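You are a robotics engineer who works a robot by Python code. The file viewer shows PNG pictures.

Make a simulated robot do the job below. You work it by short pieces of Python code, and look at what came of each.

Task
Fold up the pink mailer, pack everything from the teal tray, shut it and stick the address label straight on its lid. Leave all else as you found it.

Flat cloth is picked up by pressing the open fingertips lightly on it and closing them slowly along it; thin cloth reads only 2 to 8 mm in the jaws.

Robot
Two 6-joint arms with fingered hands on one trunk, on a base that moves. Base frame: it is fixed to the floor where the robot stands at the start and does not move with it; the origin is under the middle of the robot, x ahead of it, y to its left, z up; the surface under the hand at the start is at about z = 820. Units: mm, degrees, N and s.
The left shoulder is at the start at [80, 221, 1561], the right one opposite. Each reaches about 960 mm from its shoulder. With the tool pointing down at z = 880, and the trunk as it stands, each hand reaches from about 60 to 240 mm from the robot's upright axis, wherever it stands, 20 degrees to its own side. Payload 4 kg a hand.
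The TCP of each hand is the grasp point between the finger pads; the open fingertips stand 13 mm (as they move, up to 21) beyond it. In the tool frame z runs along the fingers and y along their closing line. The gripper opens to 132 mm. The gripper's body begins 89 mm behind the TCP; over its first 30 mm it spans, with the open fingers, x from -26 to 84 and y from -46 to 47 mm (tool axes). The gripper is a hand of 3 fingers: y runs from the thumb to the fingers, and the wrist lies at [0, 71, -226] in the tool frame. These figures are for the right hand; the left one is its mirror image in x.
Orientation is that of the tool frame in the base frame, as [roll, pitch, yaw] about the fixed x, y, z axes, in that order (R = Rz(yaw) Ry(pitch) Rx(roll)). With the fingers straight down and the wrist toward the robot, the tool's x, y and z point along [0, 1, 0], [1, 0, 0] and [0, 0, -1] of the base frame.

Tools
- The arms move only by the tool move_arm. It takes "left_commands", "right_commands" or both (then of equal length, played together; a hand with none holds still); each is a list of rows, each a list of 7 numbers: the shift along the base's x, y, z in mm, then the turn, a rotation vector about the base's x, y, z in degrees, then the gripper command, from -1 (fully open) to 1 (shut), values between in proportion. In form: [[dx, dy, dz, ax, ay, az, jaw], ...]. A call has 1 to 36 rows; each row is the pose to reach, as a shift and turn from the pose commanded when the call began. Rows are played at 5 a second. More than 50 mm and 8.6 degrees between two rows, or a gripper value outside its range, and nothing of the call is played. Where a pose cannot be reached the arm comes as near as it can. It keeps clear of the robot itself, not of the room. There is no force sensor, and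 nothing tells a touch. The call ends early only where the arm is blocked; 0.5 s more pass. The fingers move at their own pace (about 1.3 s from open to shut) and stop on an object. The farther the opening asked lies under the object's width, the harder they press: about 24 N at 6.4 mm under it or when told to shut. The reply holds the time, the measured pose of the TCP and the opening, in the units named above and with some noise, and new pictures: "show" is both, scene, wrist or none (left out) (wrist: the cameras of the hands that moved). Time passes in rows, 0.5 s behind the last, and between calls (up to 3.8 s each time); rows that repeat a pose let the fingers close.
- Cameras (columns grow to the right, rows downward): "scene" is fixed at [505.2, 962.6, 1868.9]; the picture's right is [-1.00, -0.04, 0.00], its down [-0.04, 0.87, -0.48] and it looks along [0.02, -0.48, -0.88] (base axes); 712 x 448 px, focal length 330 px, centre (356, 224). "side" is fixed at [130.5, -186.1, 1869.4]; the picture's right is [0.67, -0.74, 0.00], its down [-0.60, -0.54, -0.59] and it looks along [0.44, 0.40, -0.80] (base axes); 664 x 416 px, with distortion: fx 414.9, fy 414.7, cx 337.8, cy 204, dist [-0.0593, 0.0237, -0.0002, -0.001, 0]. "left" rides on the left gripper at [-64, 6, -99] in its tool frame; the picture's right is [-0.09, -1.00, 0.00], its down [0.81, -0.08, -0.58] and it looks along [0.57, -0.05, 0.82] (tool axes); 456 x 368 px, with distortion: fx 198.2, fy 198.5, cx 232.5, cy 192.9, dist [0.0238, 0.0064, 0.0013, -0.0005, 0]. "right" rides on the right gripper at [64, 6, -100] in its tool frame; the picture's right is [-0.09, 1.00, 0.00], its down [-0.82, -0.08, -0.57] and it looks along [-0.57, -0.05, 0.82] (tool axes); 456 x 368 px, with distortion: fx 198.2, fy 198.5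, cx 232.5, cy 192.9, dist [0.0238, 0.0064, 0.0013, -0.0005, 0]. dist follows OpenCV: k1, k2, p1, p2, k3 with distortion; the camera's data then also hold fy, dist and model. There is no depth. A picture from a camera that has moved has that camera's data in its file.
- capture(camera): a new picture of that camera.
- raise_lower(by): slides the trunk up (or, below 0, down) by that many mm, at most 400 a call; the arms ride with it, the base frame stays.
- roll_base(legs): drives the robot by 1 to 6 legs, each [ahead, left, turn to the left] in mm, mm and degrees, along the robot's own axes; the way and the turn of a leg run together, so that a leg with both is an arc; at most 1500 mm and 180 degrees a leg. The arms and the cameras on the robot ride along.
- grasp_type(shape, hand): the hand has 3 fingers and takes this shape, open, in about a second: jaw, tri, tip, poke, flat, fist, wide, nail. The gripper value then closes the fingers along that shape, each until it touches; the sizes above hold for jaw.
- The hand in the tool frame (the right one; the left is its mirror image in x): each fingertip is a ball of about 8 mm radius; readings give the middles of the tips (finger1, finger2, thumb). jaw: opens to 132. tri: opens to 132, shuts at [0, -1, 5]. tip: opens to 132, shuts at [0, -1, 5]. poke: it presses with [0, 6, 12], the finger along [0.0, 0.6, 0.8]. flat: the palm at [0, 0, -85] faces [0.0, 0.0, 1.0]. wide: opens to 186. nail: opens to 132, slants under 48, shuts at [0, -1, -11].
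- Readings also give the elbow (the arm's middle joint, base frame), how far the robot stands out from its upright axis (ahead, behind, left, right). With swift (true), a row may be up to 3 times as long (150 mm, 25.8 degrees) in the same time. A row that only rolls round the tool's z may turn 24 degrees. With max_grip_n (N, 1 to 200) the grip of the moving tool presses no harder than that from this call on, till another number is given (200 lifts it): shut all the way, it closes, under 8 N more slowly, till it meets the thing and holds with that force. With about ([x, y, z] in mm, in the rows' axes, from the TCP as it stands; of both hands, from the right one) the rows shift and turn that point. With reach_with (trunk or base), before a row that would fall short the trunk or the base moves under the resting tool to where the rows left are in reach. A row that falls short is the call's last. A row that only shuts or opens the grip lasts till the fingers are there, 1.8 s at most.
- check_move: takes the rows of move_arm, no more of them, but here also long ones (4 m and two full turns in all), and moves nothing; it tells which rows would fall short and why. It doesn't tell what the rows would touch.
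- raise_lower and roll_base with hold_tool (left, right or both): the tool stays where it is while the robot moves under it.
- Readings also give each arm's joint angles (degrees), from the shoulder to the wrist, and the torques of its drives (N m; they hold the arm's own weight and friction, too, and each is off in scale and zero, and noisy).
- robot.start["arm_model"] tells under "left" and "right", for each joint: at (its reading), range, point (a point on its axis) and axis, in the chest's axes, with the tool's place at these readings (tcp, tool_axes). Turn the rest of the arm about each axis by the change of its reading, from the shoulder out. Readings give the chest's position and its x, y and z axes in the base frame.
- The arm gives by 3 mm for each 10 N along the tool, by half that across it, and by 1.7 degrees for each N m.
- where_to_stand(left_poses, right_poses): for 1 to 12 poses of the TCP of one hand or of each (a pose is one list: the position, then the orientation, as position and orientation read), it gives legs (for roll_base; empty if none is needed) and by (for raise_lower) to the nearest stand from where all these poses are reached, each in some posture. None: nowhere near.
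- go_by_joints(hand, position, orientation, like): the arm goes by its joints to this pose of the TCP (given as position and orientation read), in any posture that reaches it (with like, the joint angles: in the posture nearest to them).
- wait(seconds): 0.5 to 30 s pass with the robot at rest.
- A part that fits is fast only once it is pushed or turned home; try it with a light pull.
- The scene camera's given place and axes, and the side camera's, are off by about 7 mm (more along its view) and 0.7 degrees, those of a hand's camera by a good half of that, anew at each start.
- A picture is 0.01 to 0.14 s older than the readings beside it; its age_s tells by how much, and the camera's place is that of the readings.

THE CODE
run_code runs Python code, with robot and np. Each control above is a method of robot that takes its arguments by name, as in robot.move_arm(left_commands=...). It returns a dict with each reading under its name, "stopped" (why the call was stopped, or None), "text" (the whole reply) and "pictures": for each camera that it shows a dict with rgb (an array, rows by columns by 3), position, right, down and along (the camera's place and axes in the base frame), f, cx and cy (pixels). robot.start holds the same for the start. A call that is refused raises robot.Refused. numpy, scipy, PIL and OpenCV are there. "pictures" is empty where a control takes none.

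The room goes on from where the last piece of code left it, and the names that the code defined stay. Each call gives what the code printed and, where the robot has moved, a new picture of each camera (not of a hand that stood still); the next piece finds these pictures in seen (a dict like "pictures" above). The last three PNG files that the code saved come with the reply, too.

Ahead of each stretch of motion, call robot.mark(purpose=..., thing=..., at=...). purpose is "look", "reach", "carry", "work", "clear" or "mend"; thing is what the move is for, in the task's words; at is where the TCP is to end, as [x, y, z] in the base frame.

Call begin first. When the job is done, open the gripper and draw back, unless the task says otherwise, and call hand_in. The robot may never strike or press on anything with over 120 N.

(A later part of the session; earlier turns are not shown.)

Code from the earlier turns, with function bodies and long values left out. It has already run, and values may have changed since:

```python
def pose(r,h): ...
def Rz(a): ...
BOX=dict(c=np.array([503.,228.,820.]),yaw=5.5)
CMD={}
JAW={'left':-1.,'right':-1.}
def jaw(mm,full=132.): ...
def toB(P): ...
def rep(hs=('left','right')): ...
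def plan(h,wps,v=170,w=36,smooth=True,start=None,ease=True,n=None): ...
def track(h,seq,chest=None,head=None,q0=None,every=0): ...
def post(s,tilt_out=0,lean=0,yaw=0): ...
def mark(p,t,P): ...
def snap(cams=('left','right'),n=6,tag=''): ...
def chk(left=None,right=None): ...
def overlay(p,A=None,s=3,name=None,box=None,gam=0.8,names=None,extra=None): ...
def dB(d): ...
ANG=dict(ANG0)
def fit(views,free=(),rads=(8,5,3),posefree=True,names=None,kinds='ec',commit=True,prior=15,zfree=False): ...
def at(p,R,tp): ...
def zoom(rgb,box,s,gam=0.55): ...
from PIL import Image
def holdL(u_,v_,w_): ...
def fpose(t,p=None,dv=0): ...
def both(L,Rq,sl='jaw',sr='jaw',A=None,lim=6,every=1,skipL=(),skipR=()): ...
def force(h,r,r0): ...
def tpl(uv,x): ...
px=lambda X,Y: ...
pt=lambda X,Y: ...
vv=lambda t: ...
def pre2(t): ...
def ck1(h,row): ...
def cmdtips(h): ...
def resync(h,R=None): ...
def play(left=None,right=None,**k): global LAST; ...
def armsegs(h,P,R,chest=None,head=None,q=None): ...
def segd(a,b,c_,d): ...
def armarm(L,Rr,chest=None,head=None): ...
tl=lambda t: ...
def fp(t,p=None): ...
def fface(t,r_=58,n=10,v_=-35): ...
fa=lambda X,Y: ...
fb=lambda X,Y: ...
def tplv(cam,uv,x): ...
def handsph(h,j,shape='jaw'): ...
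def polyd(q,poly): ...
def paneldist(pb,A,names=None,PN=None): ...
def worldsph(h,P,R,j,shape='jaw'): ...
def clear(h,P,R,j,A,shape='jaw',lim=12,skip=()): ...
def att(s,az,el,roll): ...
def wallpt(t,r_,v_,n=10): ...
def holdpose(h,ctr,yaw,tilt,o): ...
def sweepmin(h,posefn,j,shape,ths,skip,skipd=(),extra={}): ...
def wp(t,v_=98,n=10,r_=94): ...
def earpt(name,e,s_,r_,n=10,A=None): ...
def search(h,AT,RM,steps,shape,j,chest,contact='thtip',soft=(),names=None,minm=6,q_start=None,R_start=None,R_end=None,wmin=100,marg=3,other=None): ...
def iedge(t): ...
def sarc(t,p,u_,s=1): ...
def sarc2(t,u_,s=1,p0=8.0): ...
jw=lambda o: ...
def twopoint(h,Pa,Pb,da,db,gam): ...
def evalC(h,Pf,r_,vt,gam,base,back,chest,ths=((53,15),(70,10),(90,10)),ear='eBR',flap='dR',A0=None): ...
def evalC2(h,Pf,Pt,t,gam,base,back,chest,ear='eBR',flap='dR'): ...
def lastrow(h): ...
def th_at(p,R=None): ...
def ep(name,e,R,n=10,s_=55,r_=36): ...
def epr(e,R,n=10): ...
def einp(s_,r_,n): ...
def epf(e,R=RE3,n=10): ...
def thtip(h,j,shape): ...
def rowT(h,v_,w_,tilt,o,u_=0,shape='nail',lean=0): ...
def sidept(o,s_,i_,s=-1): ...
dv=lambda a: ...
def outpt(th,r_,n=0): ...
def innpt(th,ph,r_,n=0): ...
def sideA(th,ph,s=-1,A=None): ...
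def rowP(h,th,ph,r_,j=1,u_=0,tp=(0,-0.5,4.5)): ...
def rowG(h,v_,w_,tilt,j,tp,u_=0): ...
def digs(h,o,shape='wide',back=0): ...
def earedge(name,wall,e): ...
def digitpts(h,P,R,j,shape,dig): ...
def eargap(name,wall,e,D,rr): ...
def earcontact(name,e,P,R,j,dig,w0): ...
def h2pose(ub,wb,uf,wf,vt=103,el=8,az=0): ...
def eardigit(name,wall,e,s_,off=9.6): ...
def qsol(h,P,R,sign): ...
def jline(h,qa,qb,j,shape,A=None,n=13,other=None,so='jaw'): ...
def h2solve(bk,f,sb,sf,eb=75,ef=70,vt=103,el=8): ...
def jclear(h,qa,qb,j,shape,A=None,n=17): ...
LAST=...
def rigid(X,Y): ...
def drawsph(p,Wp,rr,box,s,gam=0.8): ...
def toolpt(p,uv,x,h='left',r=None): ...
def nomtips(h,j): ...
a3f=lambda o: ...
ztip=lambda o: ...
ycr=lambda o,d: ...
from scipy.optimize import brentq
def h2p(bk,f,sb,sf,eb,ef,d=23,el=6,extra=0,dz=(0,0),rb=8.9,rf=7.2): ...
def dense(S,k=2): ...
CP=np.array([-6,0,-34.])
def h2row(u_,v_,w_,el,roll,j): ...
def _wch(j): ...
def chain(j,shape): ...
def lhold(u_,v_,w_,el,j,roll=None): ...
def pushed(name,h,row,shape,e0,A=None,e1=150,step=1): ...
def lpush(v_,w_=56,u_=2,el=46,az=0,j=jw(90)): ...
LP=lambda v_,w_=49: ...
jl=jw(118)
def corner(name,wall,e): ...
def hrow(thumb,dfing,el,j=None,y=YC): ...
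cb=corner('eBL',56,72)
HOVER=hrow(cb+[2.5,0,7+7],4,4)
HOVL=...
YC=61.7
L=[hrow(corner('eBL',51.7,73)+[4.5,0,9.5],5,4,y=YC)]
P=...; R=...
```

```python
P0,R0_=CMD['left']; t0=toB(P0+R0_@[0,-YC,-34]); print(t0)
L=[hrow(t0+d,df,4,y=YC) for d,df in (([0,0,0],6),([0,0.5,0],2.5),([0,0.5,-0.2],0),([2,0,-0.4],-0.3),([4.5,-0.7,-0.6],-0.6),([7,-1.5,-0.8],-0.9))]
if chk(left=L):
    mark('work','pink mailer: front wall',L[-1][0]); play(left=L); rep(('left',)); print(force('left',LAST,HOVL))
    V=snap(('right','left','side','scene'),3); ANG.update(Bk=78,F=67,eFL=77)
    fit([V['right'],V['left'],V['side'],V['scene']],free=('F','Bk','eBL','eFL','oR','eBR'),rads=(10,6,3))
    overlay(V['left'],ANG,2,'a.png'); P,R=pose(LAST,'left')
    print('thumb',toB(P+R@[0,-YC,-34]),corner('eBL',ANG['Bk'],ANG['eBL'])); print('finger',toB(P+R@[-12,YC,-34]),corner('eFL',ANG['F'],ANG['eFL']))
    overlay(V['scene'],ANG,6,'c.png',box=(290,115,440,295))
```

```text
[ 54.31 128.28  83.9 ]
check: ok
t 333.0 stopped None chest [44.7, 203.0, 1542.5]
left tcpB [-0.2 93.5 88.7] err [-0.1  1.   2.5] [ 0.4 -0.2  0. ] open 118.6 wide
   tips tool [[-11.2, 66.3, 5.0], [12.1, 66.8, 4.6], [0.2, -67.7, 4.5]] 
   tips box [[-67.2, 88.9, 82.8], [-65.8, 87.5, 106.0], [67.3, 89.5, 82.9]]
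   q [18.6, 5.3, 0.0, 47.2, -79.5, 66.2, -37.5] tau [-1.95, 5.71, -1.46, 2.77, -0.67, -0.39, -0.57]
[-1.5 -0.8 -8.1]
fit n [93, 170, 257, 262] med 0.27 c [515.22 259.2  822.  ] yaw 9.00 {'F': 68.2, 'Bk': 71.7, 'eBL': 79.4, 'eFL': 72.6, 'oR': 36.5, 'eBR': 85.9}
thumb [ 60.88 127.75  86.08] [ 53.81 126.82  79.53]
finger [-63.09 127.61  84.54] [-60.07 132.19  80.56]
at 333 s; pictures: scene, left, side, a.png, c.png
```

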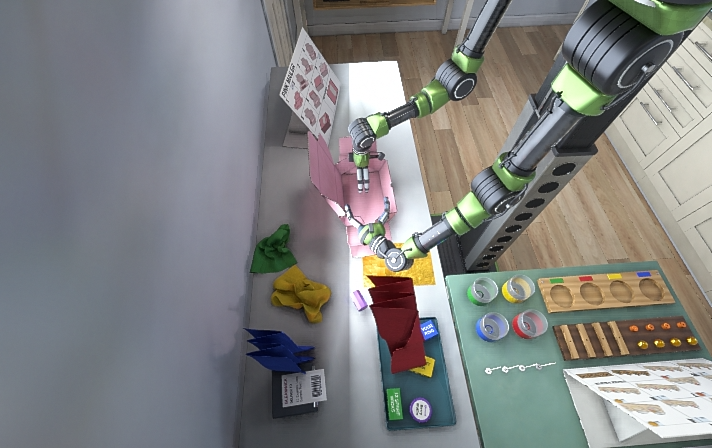

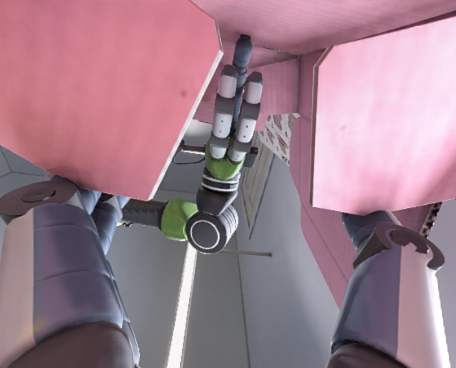

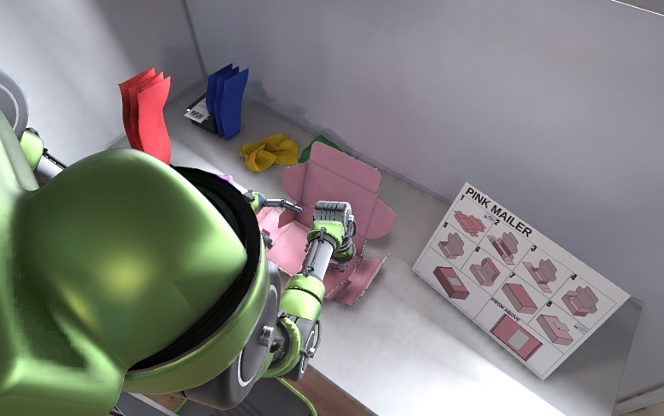

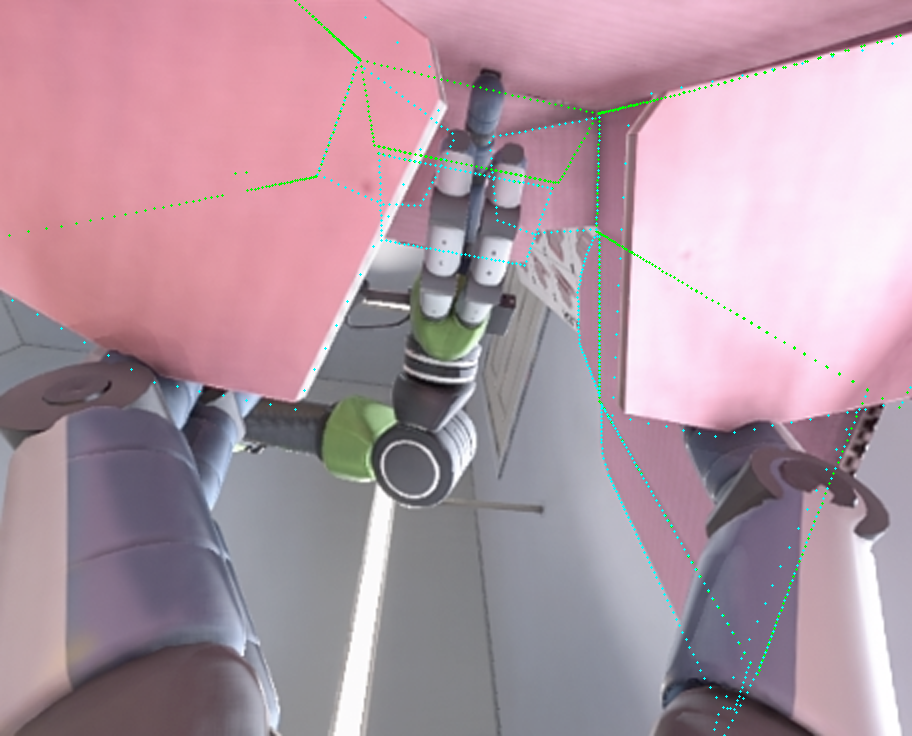

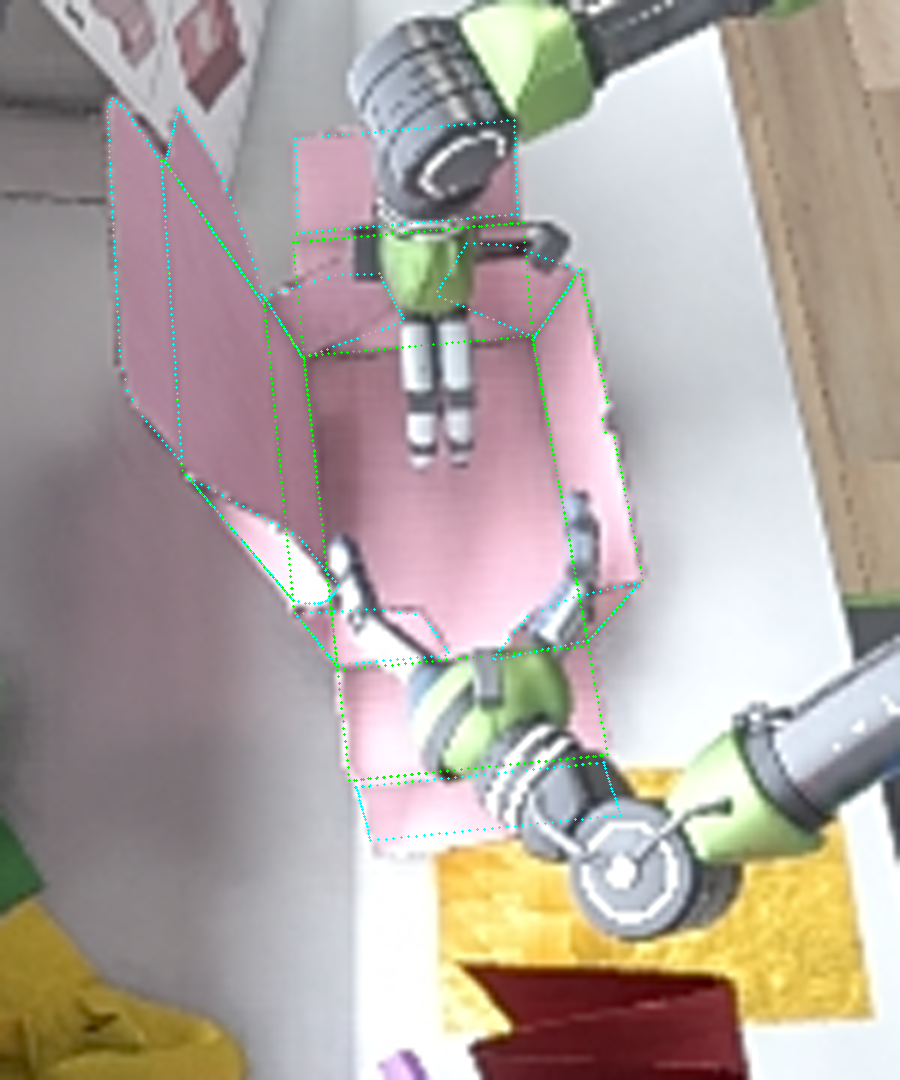

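```python
ANG.update(eBR=77)
P0,R0_=CMD['left']; L=plan('left',[(P0+dB([0,-1,-1.7]),None,None)],n=2)
R1=plan('right',[rowT('right',62,30,28,44,shape='jaw'),rowT('right',82,100,31,44,shape='jaw'),rowT('right',155,148,42,44,shape='jaw'),rowT('right',238,132,58,44,shape='jaw'),rowT('right',252,75,72,44,shape='jaw'),rowT('right',228,38,77,44,shape='jaw')],v=170)
R2=plan('right',[rowT('right',v_,w_,t_,44,shape='jaw') for v_,w_,t_ in ((195,38,77),(162,44,76),(143,50,74),(131,53,72))],v=75,start=R1[-1])
both(L,R1,'wide','jaw',lim=10,skipL=('eFL','eBL','iL','dL'),skipR=('base','table')); track('right',R1+R2)
if chk(L,R1+R2):
    mark('reach','pink mailer: right side wall',R1[-1][0])
    if play(L,R1):
        mark('work','pink mailer: right side wall',R2[-1][0]); play(right=R2); rep(); print(force('left',LAST,HOVL))
        V=snap(('right','left','side','scene'),3); ANG.update(sideA(88,128)); ANG.update(eFR=89,eBR=89)
        fit([V['right'],V['left'],V['side'],V['scene']],free=('F','Bk','eBL','eFL','oR','iR','eBR','eFR'),rads=(10,6,3))
        overlay(V['left'],ANG,2,'a.png'); overlay(V['right'],ANG,2,'b.png'); overlay(V['side'],ANG,6,'c.png',box=(250,140,410,310))
```

```text
hand-hand min (93, 'f1tip', 'f12') row 0 of 13
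  left 0 cam/sL:4 cam/oL:7 cam/table:8
  left 1 cam/sL:3 cam/oL:6 cam/table:7
  right 12 f1tip/iR:9 f2tip/iR:9
right 21 rows, margin 12.7 max step 16.2 end [  12.   11.   61.   31.  -82. -112.]
check: ok
t 338.1 stopped None chest [48.5, 200.8, 1542.6]
left tcpB [ 3.1 89.8 86.8] err [ 3.5 -1.5  2.3] [ 0.7 -0.3  0.1] open 117.4 wide
   tips tool [[-11.2, 66.3, 5.0], [12.1, 66.8, 4.6], [0.2, -67.7, 4.5]] 
   tips box [[-63.9, 85.1, 80.7], [-62.5, 83.6, 103.9], [70.6, 86.0, 81.1]]
   q [18.4, 5.6, 0.0, 46.8, -79.4, 66.1, -37.9] tau [-1.42, 3.51, -1.14, 1.72, -1.41, -0.83, -0.69]
right tcpB [   0.2 -127.5   83.9] err [ 0.2 -2.3  0.2] [-0.2  0.3 -0.2] open 44.3 jaw
   tips tool [[12.6, 29.7, 5.5], [-11.7, 29.8, 5.2], [0.2, -31.6, 3.8]] 
   tips box [[-12.2, -113.0, 110.5], [12.1, -113.3, 110.5], [-0.1, -133.8, 52.7]]
   q [11.9, 10.0, 0.0, 63.2, 30.7, -83.6, -111.3] tau [-1.83, 11.48, 0.47, 6.55, 0.71, -0.71, 0.05]
[ -3.3   1.3 -11.7]
fit n [65, 126, 309, 219] med 0.26 c [514.81 258.85 822.  ] yaw 9.02 {'F': 70.9, 'Bk': 71.8, 'eBL': 83.6, 'eFL': 74.8, 'oR': 83.7, 'iR': 25.9, 'eBR': 76.5, 'eFR': 81.3}
at 338 s; pictures: scene, right, side, a.png, b.png, c.png
```

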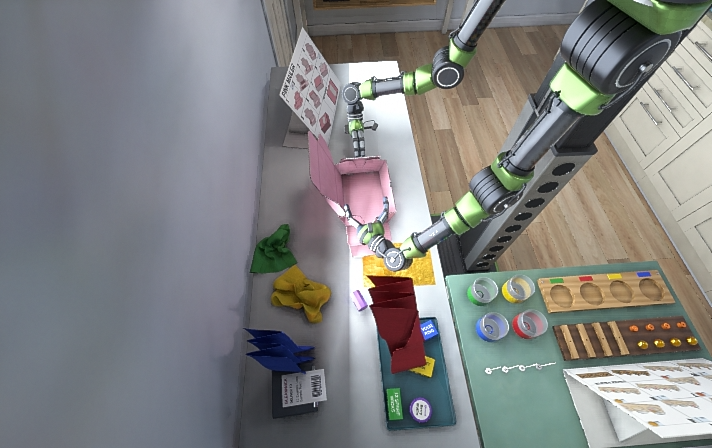

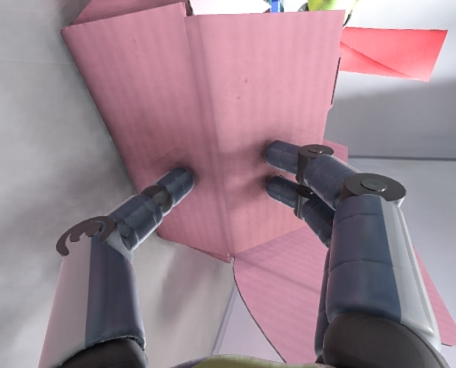

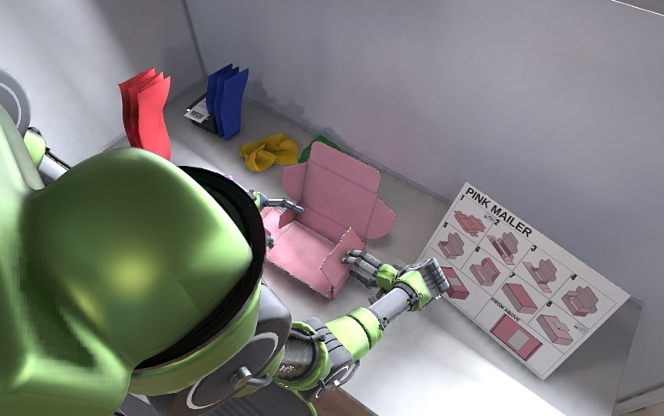

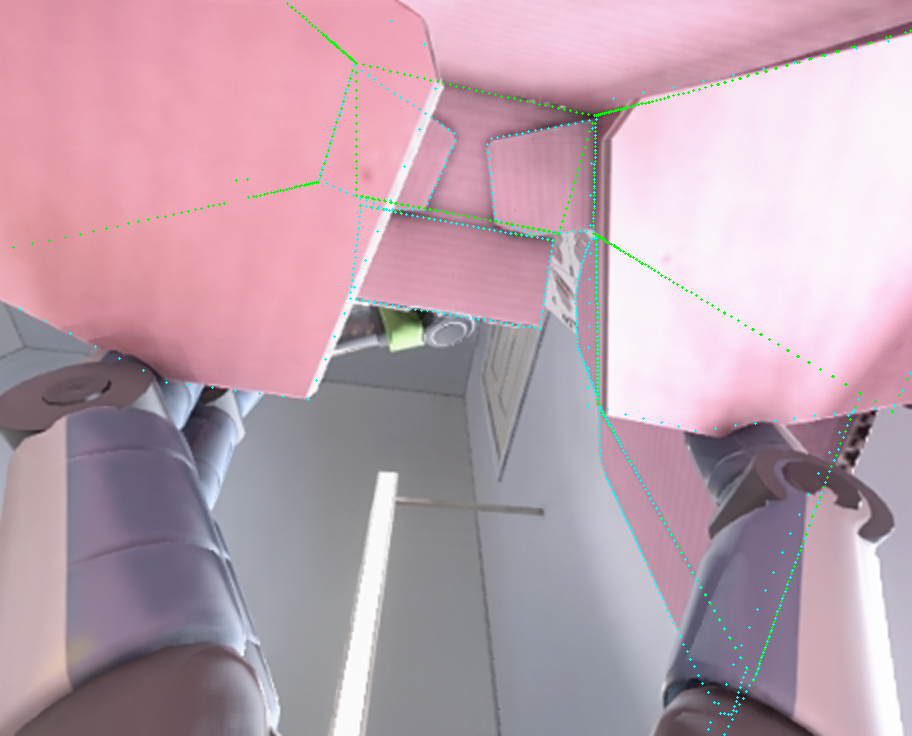

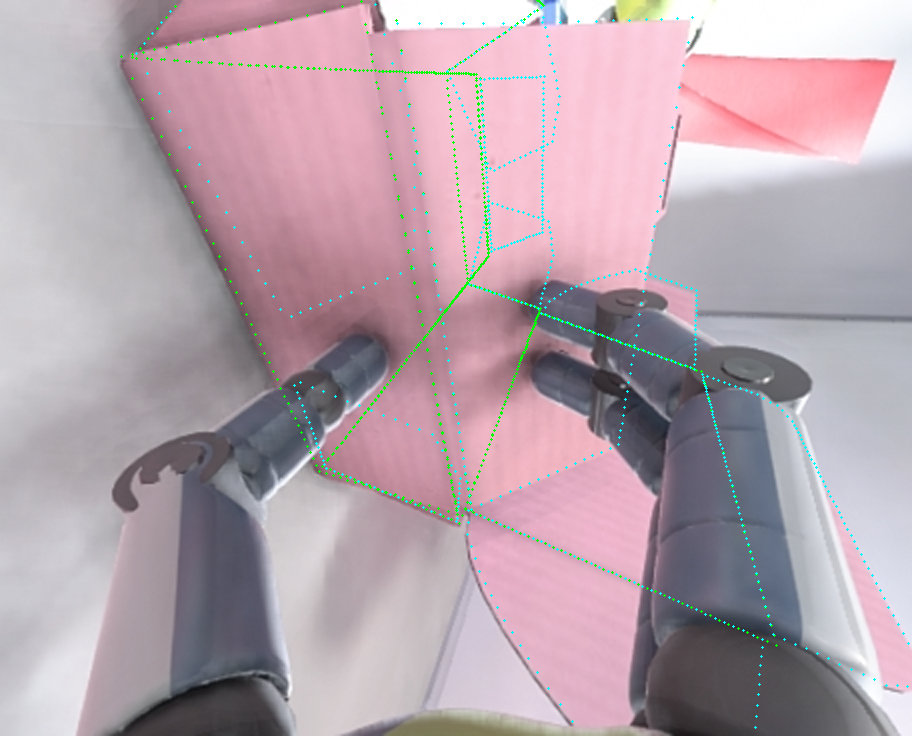

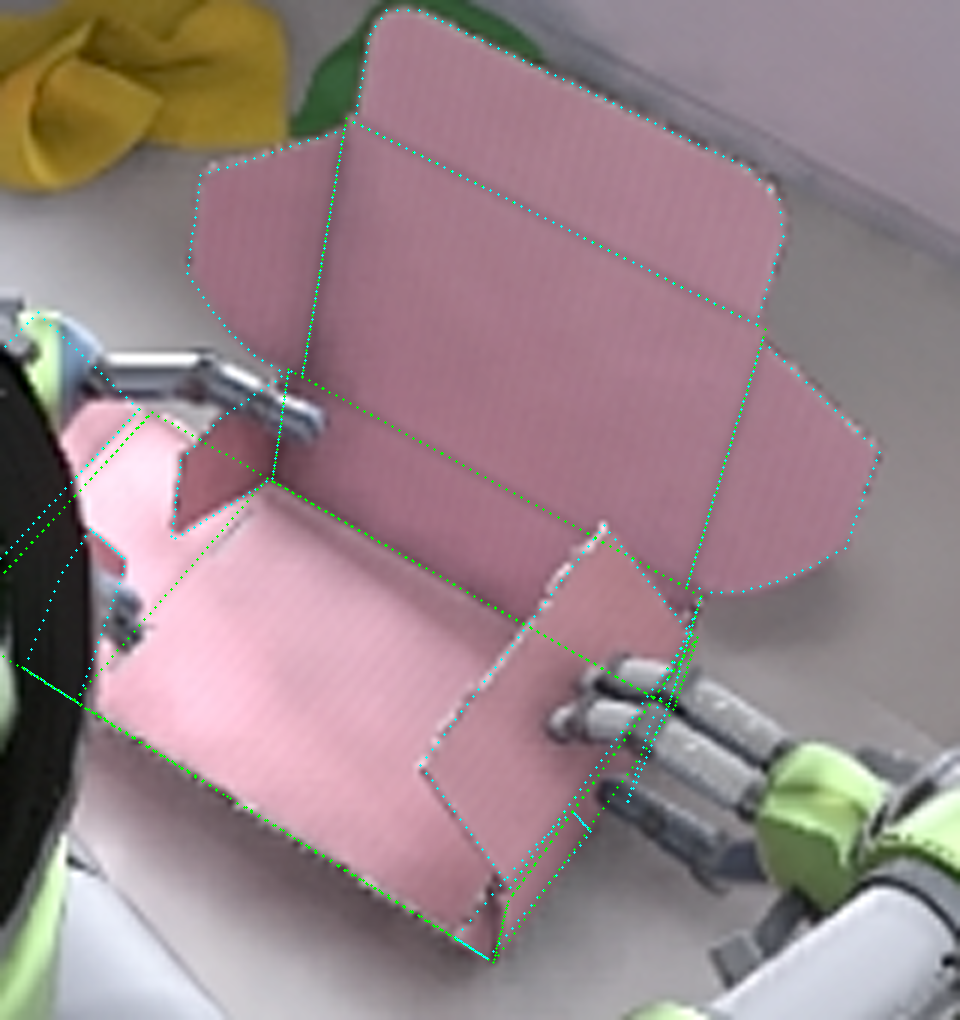

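```python
P0,R0_=CMD['left']; c0=toB(P0+R0_@CP); j0=JAW['left']; Rb=Rz(-BOX['yaw'])@R0_
ro0=brentq(lambda ro:(att(1,0,4,ro)@[0,1,0])[2]-(Rb@[0,1,0])[2],60,110); print(c0,ro0)
u0,v0,w0=c0
L=[h2row(u0,v0,w0-1.5,6,ro0,j0),h2row(u0,v0+0.5,w0-3,8,ro0,j0),h2row(u0,v0+1,w0-4.5,10,ro0+0.3,j0)]
L2=[h2row(u0+0.2*k,v0+1,w0-4.5-dw,10,ro,j0+(1-j0)*k/5) for k,dw,ro in ((1,1.5,ro0+0.3),(2,3,ro0+0.3),(3,4.5,84.8),(4,6,84.4),(5,7,84))]
L2+=[L2[-1]]
Rq=plan('right',[rowT('right',128.5,54,62,44,shape='jaw'),rowT('right',128.5,55,50,44,shape='jaw')],n=3)
print(toB(L2[-1][0]+L2[-1][1]@CP))
if chk(L+L2,Rq):
    mark('work','pink mailer: front and back walls',L2[-1][0]); play(L+L2,Rq); rep(); print(force('left',LAST,HOVL))
    V=snap(('right','left','side','scene'),3); ANG.update(sideA(88,152)); ANG.update(F=91,Bk=91,eFL=78,eBL=80)
    fit([V['right'],V['left'],V['side'],V['scene']],free=('F','Bk','eBL','eFL','oR','iR','eBR','eFR','lid'),rads=(12,8,5,3))
    overlay(V['left'],ANG,2,'a.png'); overlay(V['right'],ANG,2,'b.png'); overlay(V['side'],ANG,6,'c.png',box=(250,140,410,310))
```

```text
[ -0.53 125.91  80.95] 84.86268712252112
[  0.47 126.91  69.45]
check: ok
t 340.5 stopped None chest [45.7, 200.2, 1542.4]
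left tcpB [ 3.6 91.9 72.5] err [ 2.5 -0.5  3.1] [0.8 0.5 0.2] open 11.2 wide
   tips tool [[-11.8, 5.9, 1.0], [11.9, 3.8, 1.1], [-0.4, -0.5, -2.9]] 
   tips box [[-3.5, 93.0, 61.4], [1.2, 88.5, 84.3], [4.1, 94.8, 72.6]]
   q [17.8, 3.7, 0.0, 51.9, -85.4, 61.1, -34.9] tau [-1.65, 4.02, -1.56, 2.09, -1.37, -1.2, -0.98]
right tcpB [   0.5 -111.7   81.5] err [ 0.5 -0.1  0.2] [-0.1  0.1 -0.2] open 44.4 jaw
   tips tool [[12.1, 30.8, 6.2], [-11.7, 29.8, 5.2], [0.2, -31.6, 3.8]] 
   tips box [[-11.5, -87.1, 101.1], [12.3, -88.6, 100.9], [0.2, -129.2, 54.9]]
   q [1.0, 4.7, 0.0, 80.3, 9.9, -85.8, -94.9] tau [-0.71, 10.89, 0.23, 6.26, 0.13, -0.11, -0.02]
[ -1.   -0.2 -12.8]
fit n [58, 79, 287, 65] med 0.25 c [515.78 257.67 822.  ] yaw 8.65 {'F': 88.2, 'Bk': 93.2, 'eBL': 70.7, 'eFL': 80.6, 'oR': 92.3, 'iR': 24.7, 'eBR': 74.3, 'eFR': 81.8, 'lid': -2.8}
at 341 s; pictures: scene, right, left, side, a.png, b.png, c.png
```

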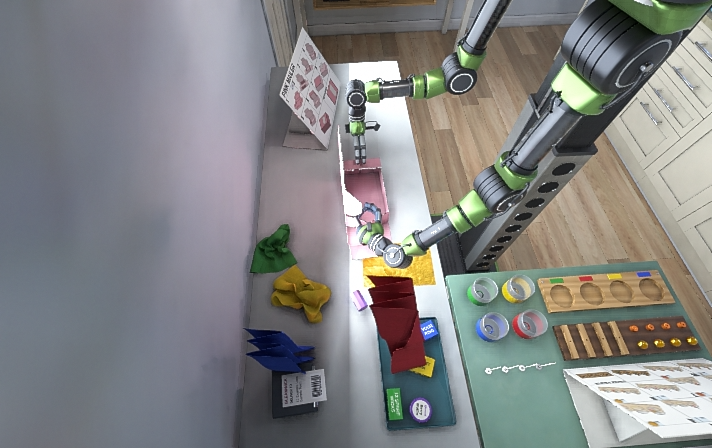

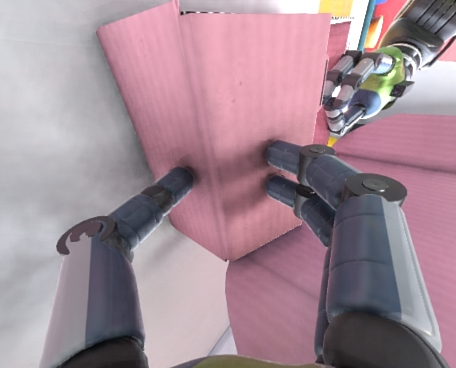

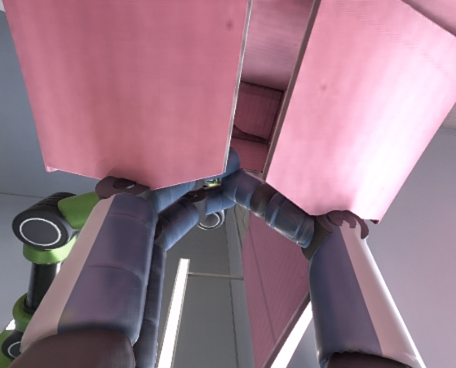

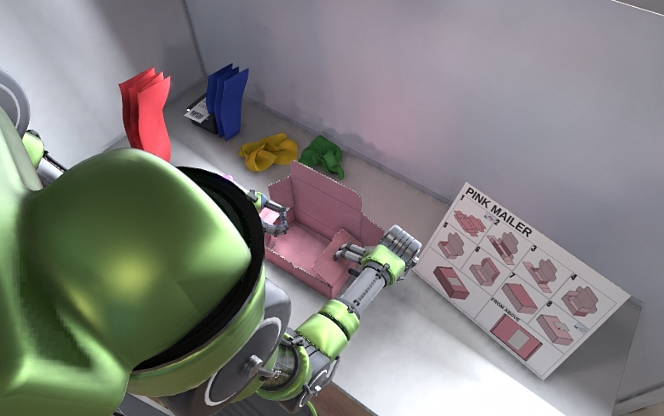

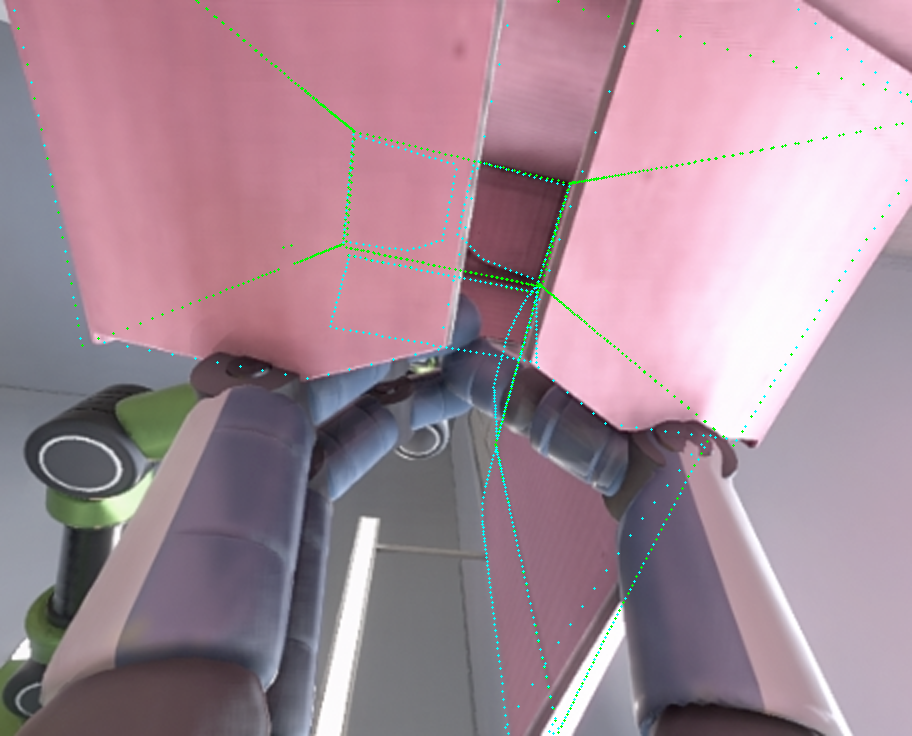

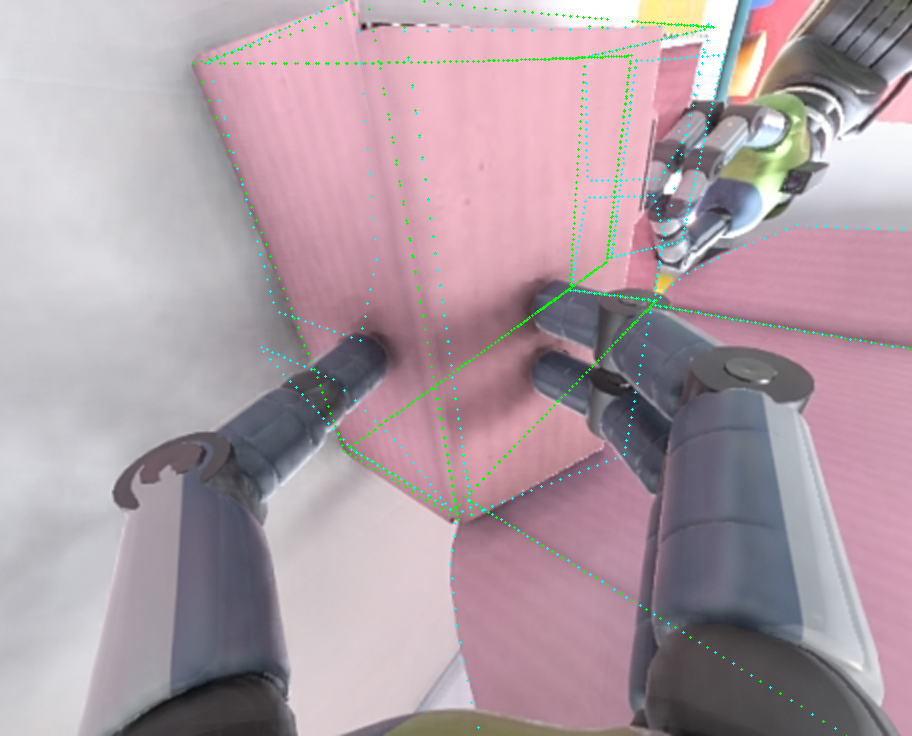

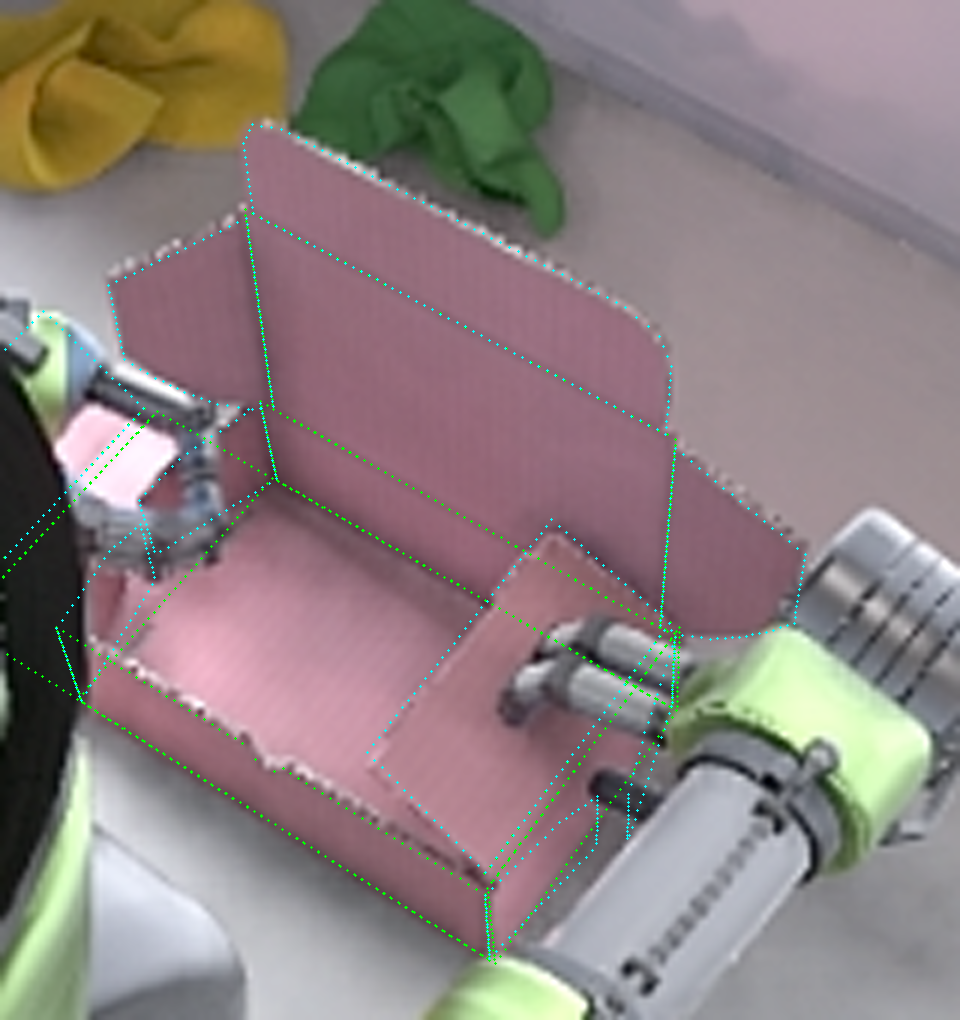

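```python
ANG.update(eFR=90,eBR=90)
W=[rowT('right',v_,w_,t_,44,shape='jaw') for v_,w_,t_ in ((129,55,35),(129,53,20),(129,48,7),(129,41,0))]
Rq=plan('right',W,w=26)
both(None,Rq,'wide','jaw',lim=12,skipL=('eFL','eBL','iL','dL','sL','oL','table'),skipR=('iR','oR','sR')); track('right',Rq); print(min(armarm(lastrow('left'),r) for r in Rq))
if chk(right=Rq):
    mark('work','pink mailer: right inner wall',Rq[-1][0]); play(right=Rq); rep(); print(force('left',LAST,HOVL))
    V=snap(('right','left','side','scene'),3); ANG.update(sideA(90,228))
    overlay(V['right'],ANG,2,'b.png'); overlay(V['side'],ANG,6,'c.png',box=(250,140,410,310)); overlay(V['scene'],ANG,6,'a.png',box=(300,115,450,295))
```

```text
hand-hand min (119, 'f2tip', 'f11') row 10 of 11
  right 0 thtip/eBR:1 thtip/eFR:2 th2/eBR:6 th2/eFR:7
  right 1 thtip/eBR:2 thtip/eFR:3 th2/eFR:7 th2/eBR:7
  right 3 thtip/eBR:3 thtip/eFR:4 th2/eFR:7 th2/eBR:8
  right 4 thtip/eBR:2 thtip/eFR:4 th2/eFR:7 th2/eBR:7
  right 5 thtip/eBR:2 thtip/eFR:3 th2/eFR:7 th2/eBR:7
  right 6 thtip/eBR:2 thtip/eFR:3 th2/eBR:6 th2/eFR:6
  right 7 thtip/eBR:2 thtip/eFR:3 th2/eBR:5 th2/eFR:6
  right 8 thtip/eBR:2 thtip/eFR:3 th2/eBR:4 th2/eFR:5
  right 10 thtip/eBR:2 thtip/eFR:3 th2/eBR:3 th2/eFR:5
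right 11 rows, margin 17.2 max step 5.0 end [-27.  12.  68. -36. -98. -65.]
293
check: ok
t 343.3 stopped None chest [45.6, 200.5, 1542.4]
left tcpB [ 3.  93.5 72. ] err [ 3.3 -0.2  2.6] [0.7 0.8 0.4] open 4.9 wide
   tips tool [[-11.6, 3.4, 2.4], [12.3, 2.9, 2.1], [0.0, 0.1, -2.1]] 
   tips box [[-1.7, 93.2, 60.6], [1.6, 89.1, 83.9], [2.9, 95.6, 72.4]]
   q [17.6, 3.6, 0.0, 52.1, -85.4, 60.9, -34.6] tau [-0.3, 4.4, -1.34, 1.82, -1.62, -1.32, -1.23]
right tcpB [  0.3 -98.   47.6] err [ 0.3 -0.   2.6] [ 0.2 -0.2 -0.3] open 44.5 jaw
   tips tool [[12.7, 30.3, 5.2], [-11.7, 29.8, 5.2], [0.2, -31.6, 3.8]] 
   tips box [[-12.3, -67.7, 42.5], [12.1, -68.3, 42.5], [-0.0, -129.6, 43.7]]
   q [-27.1, 11.2, 0.0, 70.5, -36.2, -98.6, -65.6] tau [-0.71, 11.55, 0.63, 5.83, -0.48, -0.47, 0.03]
[ -1.7   3.6 -13. ]
at 343 s; pictures: scene, right, left, side, b.png, c.png, a.png
```

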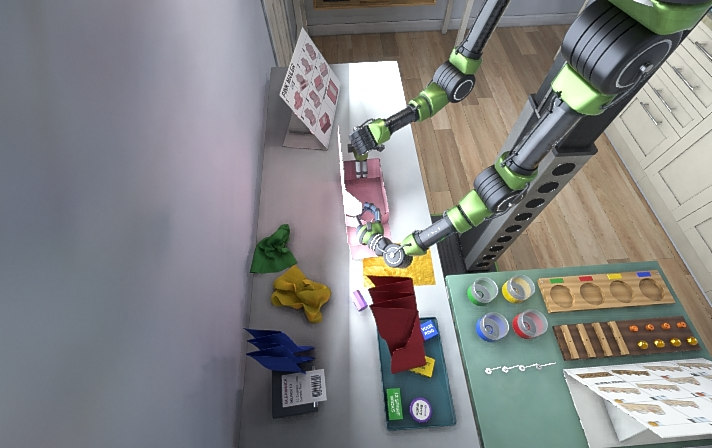

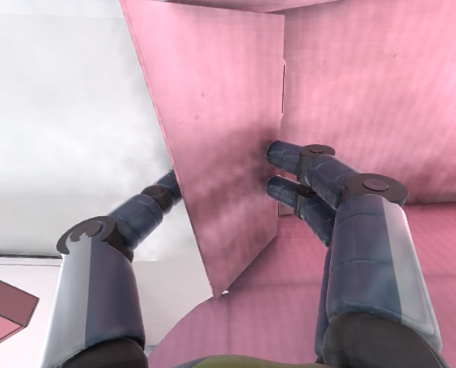

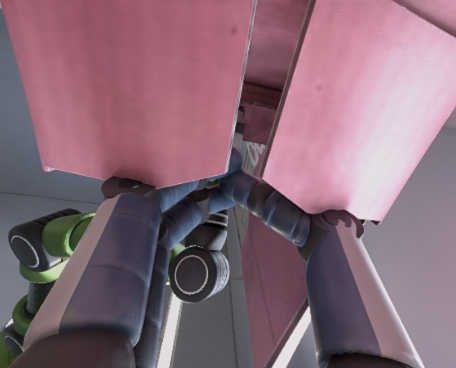

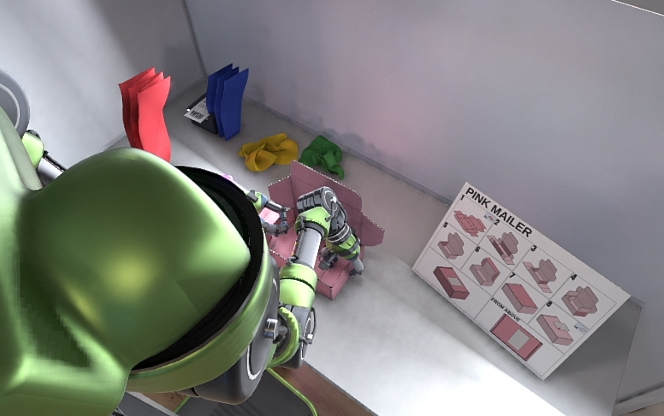

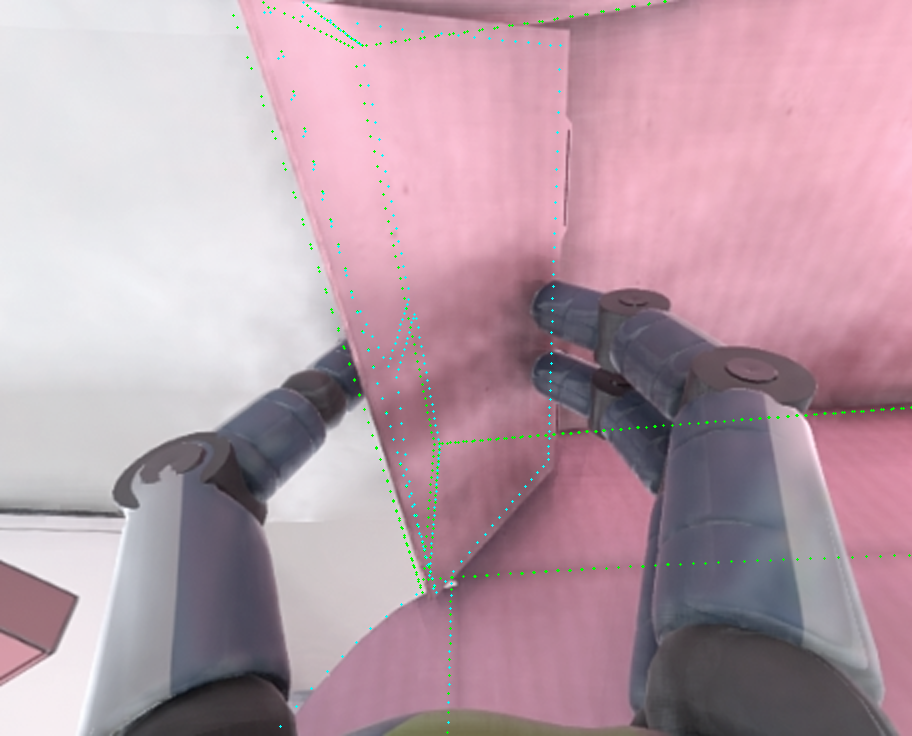

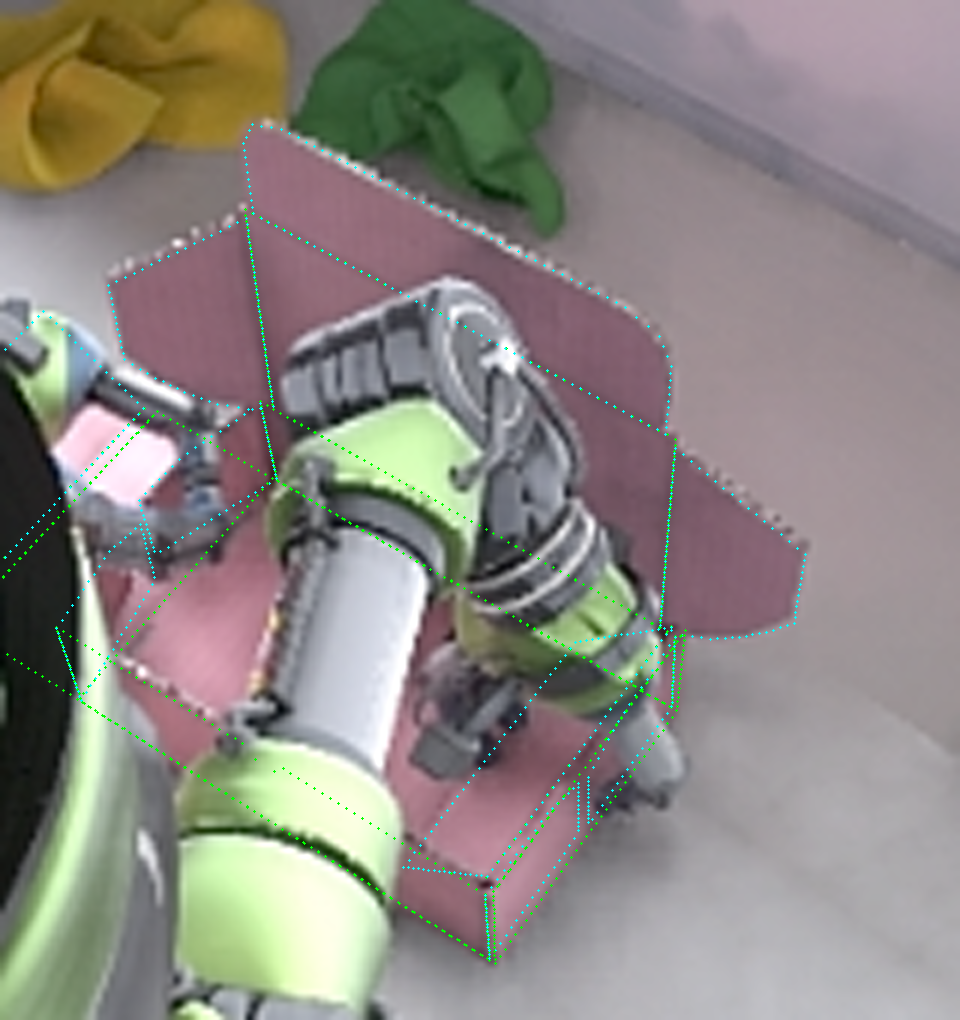

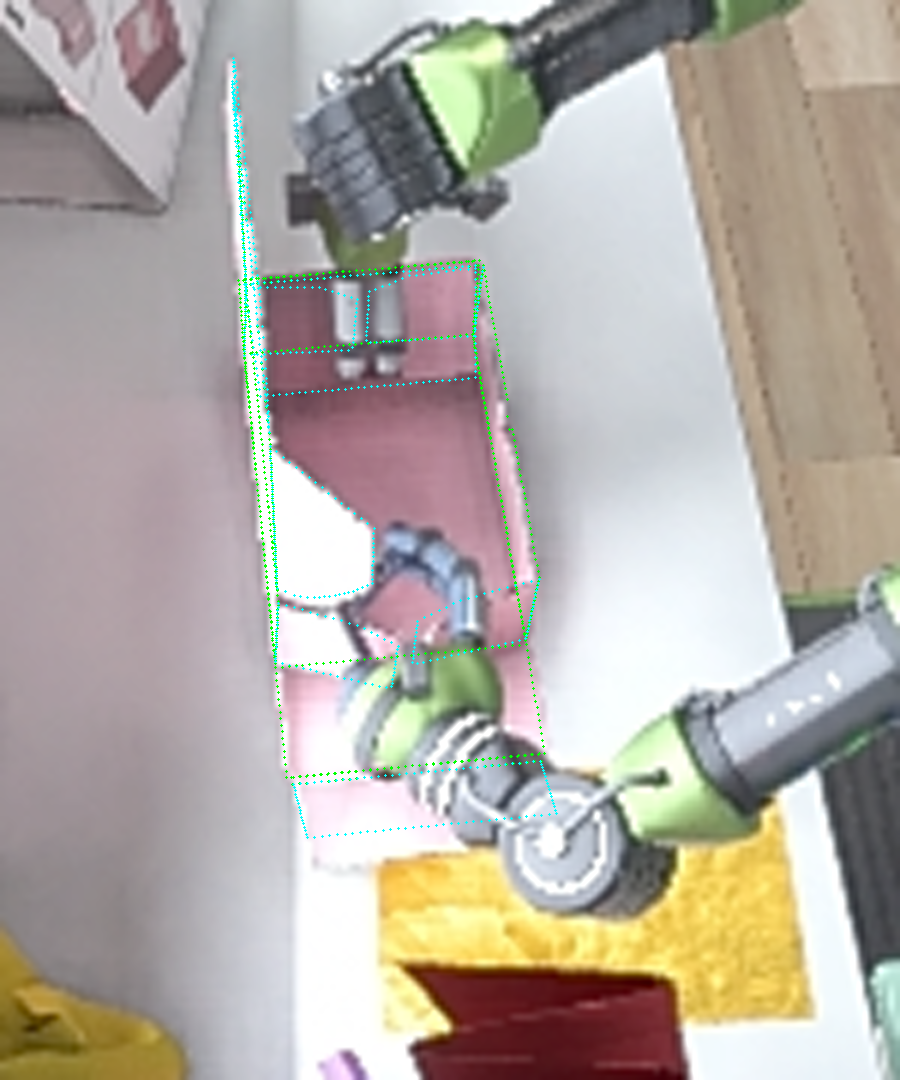

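```python
def rowC(h,vc,w_,j,tilt=0,u_=0):
    s=1 if h=='left' else -1; return (*at([u_,s*vc,w_],post(s,tilt,0,90),[0,-0.5,4.5]),j)
Rq=[rowC('right',vc,w_,j) for vc,w_,j in ((102,41,jaw(44)),(106,40.5,jaw(37)),(109.5,40,jaw(30)),(112.5,39.5,jaw(23)),(115,39,jaw(16)),(116.5,39,jaw(9)),(117,39,1))]
if chk(right=Rq):
    mark('work','pink mailer: right inner wall',Rq[-1][0]); play(right=Rq,max_grip_n=7); rep(); print(force('left',LAST,HOVL)); print(LAST['text'][-300:])
    V=snap(('right','left','side','scene'),3); ANG.update(sideA(90,268)); print(nomtips('right',1)[0])
    Image.fromarray(zoom(V['right']['rgb'],(0,0,456,368),2,1.0)).save('b.png'); overlay(V['scene'],ANG,6,'a.png',box=(300,115,450,295))
```

```text
check: ok
t 349.9 stopped None chest [47.3, 201.0, 1542.3]
left tcpB [ 3.2 93.8 72. ] err [3.4 0.1 2.6] [0.7 0.8 0.4] open 4.9 wide
   tips tool [[-11.6, 3.4, 2.4], [12.3, 2.9, 2.1], [0.0, 0.1, -2.1]] 
   tips box [[-1.5, 93.5, 60.6], [1.8, 89.4, 83.9], [3.0, 95.9, 72.4]]
   q [17.6, 3.5, 0.0, 52.1, -85.4, 60.8, -34.5] tau [-0.36, 4.45, -1.46, 1.67, -1.65, -1.48, -1.3]
right tcpB [  -1.6 -113.4   44.2] err [-1.6  3.1  0.7] [ 0.3 -0.1 -0.3] open 33.9 jaw
   tips tool [[12.1, 26.9, 5.0], [-12.0, 26.5, 6.5], [0.1, -20.7, 3.6]] 
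   tips box [[-13.5, -86.4, 39.3], [10.6, -86.9, 37.9], [-1.7, -134.1, 40.5]]
   q [-25.1, 10.2, 0.0, 71.3, -36.5, -97.2, -67.1] tau [2.4, 11.15, 0.21, 6.13, -2.17, -0.94, 0.07]
[ -1.2   3.2 -13.7]
low a turn about the tool's z of: [50.0, -90.0]
trunk travel left (down, up): [-795.0, 45.0]
robot x, y, heading: [44.7, 202.8, 5.7]
stands out: [530.0, 290.0, 381.0, 315.0]
chest position: [47.3, 201.0, 1542.3]
chest axes: [[0.995, 0.0994, -0.0005], [-0.0994, 0.995, -0.0007], [0.0004, 0.0007, 1.0]]
[[ 12.4  26.7   5.5]
 [-11.7  26.    5.5]
 [  0.6 -21.7   2.5]]
at 357 s; pictures: scene, right, side, b.png, a.png
```

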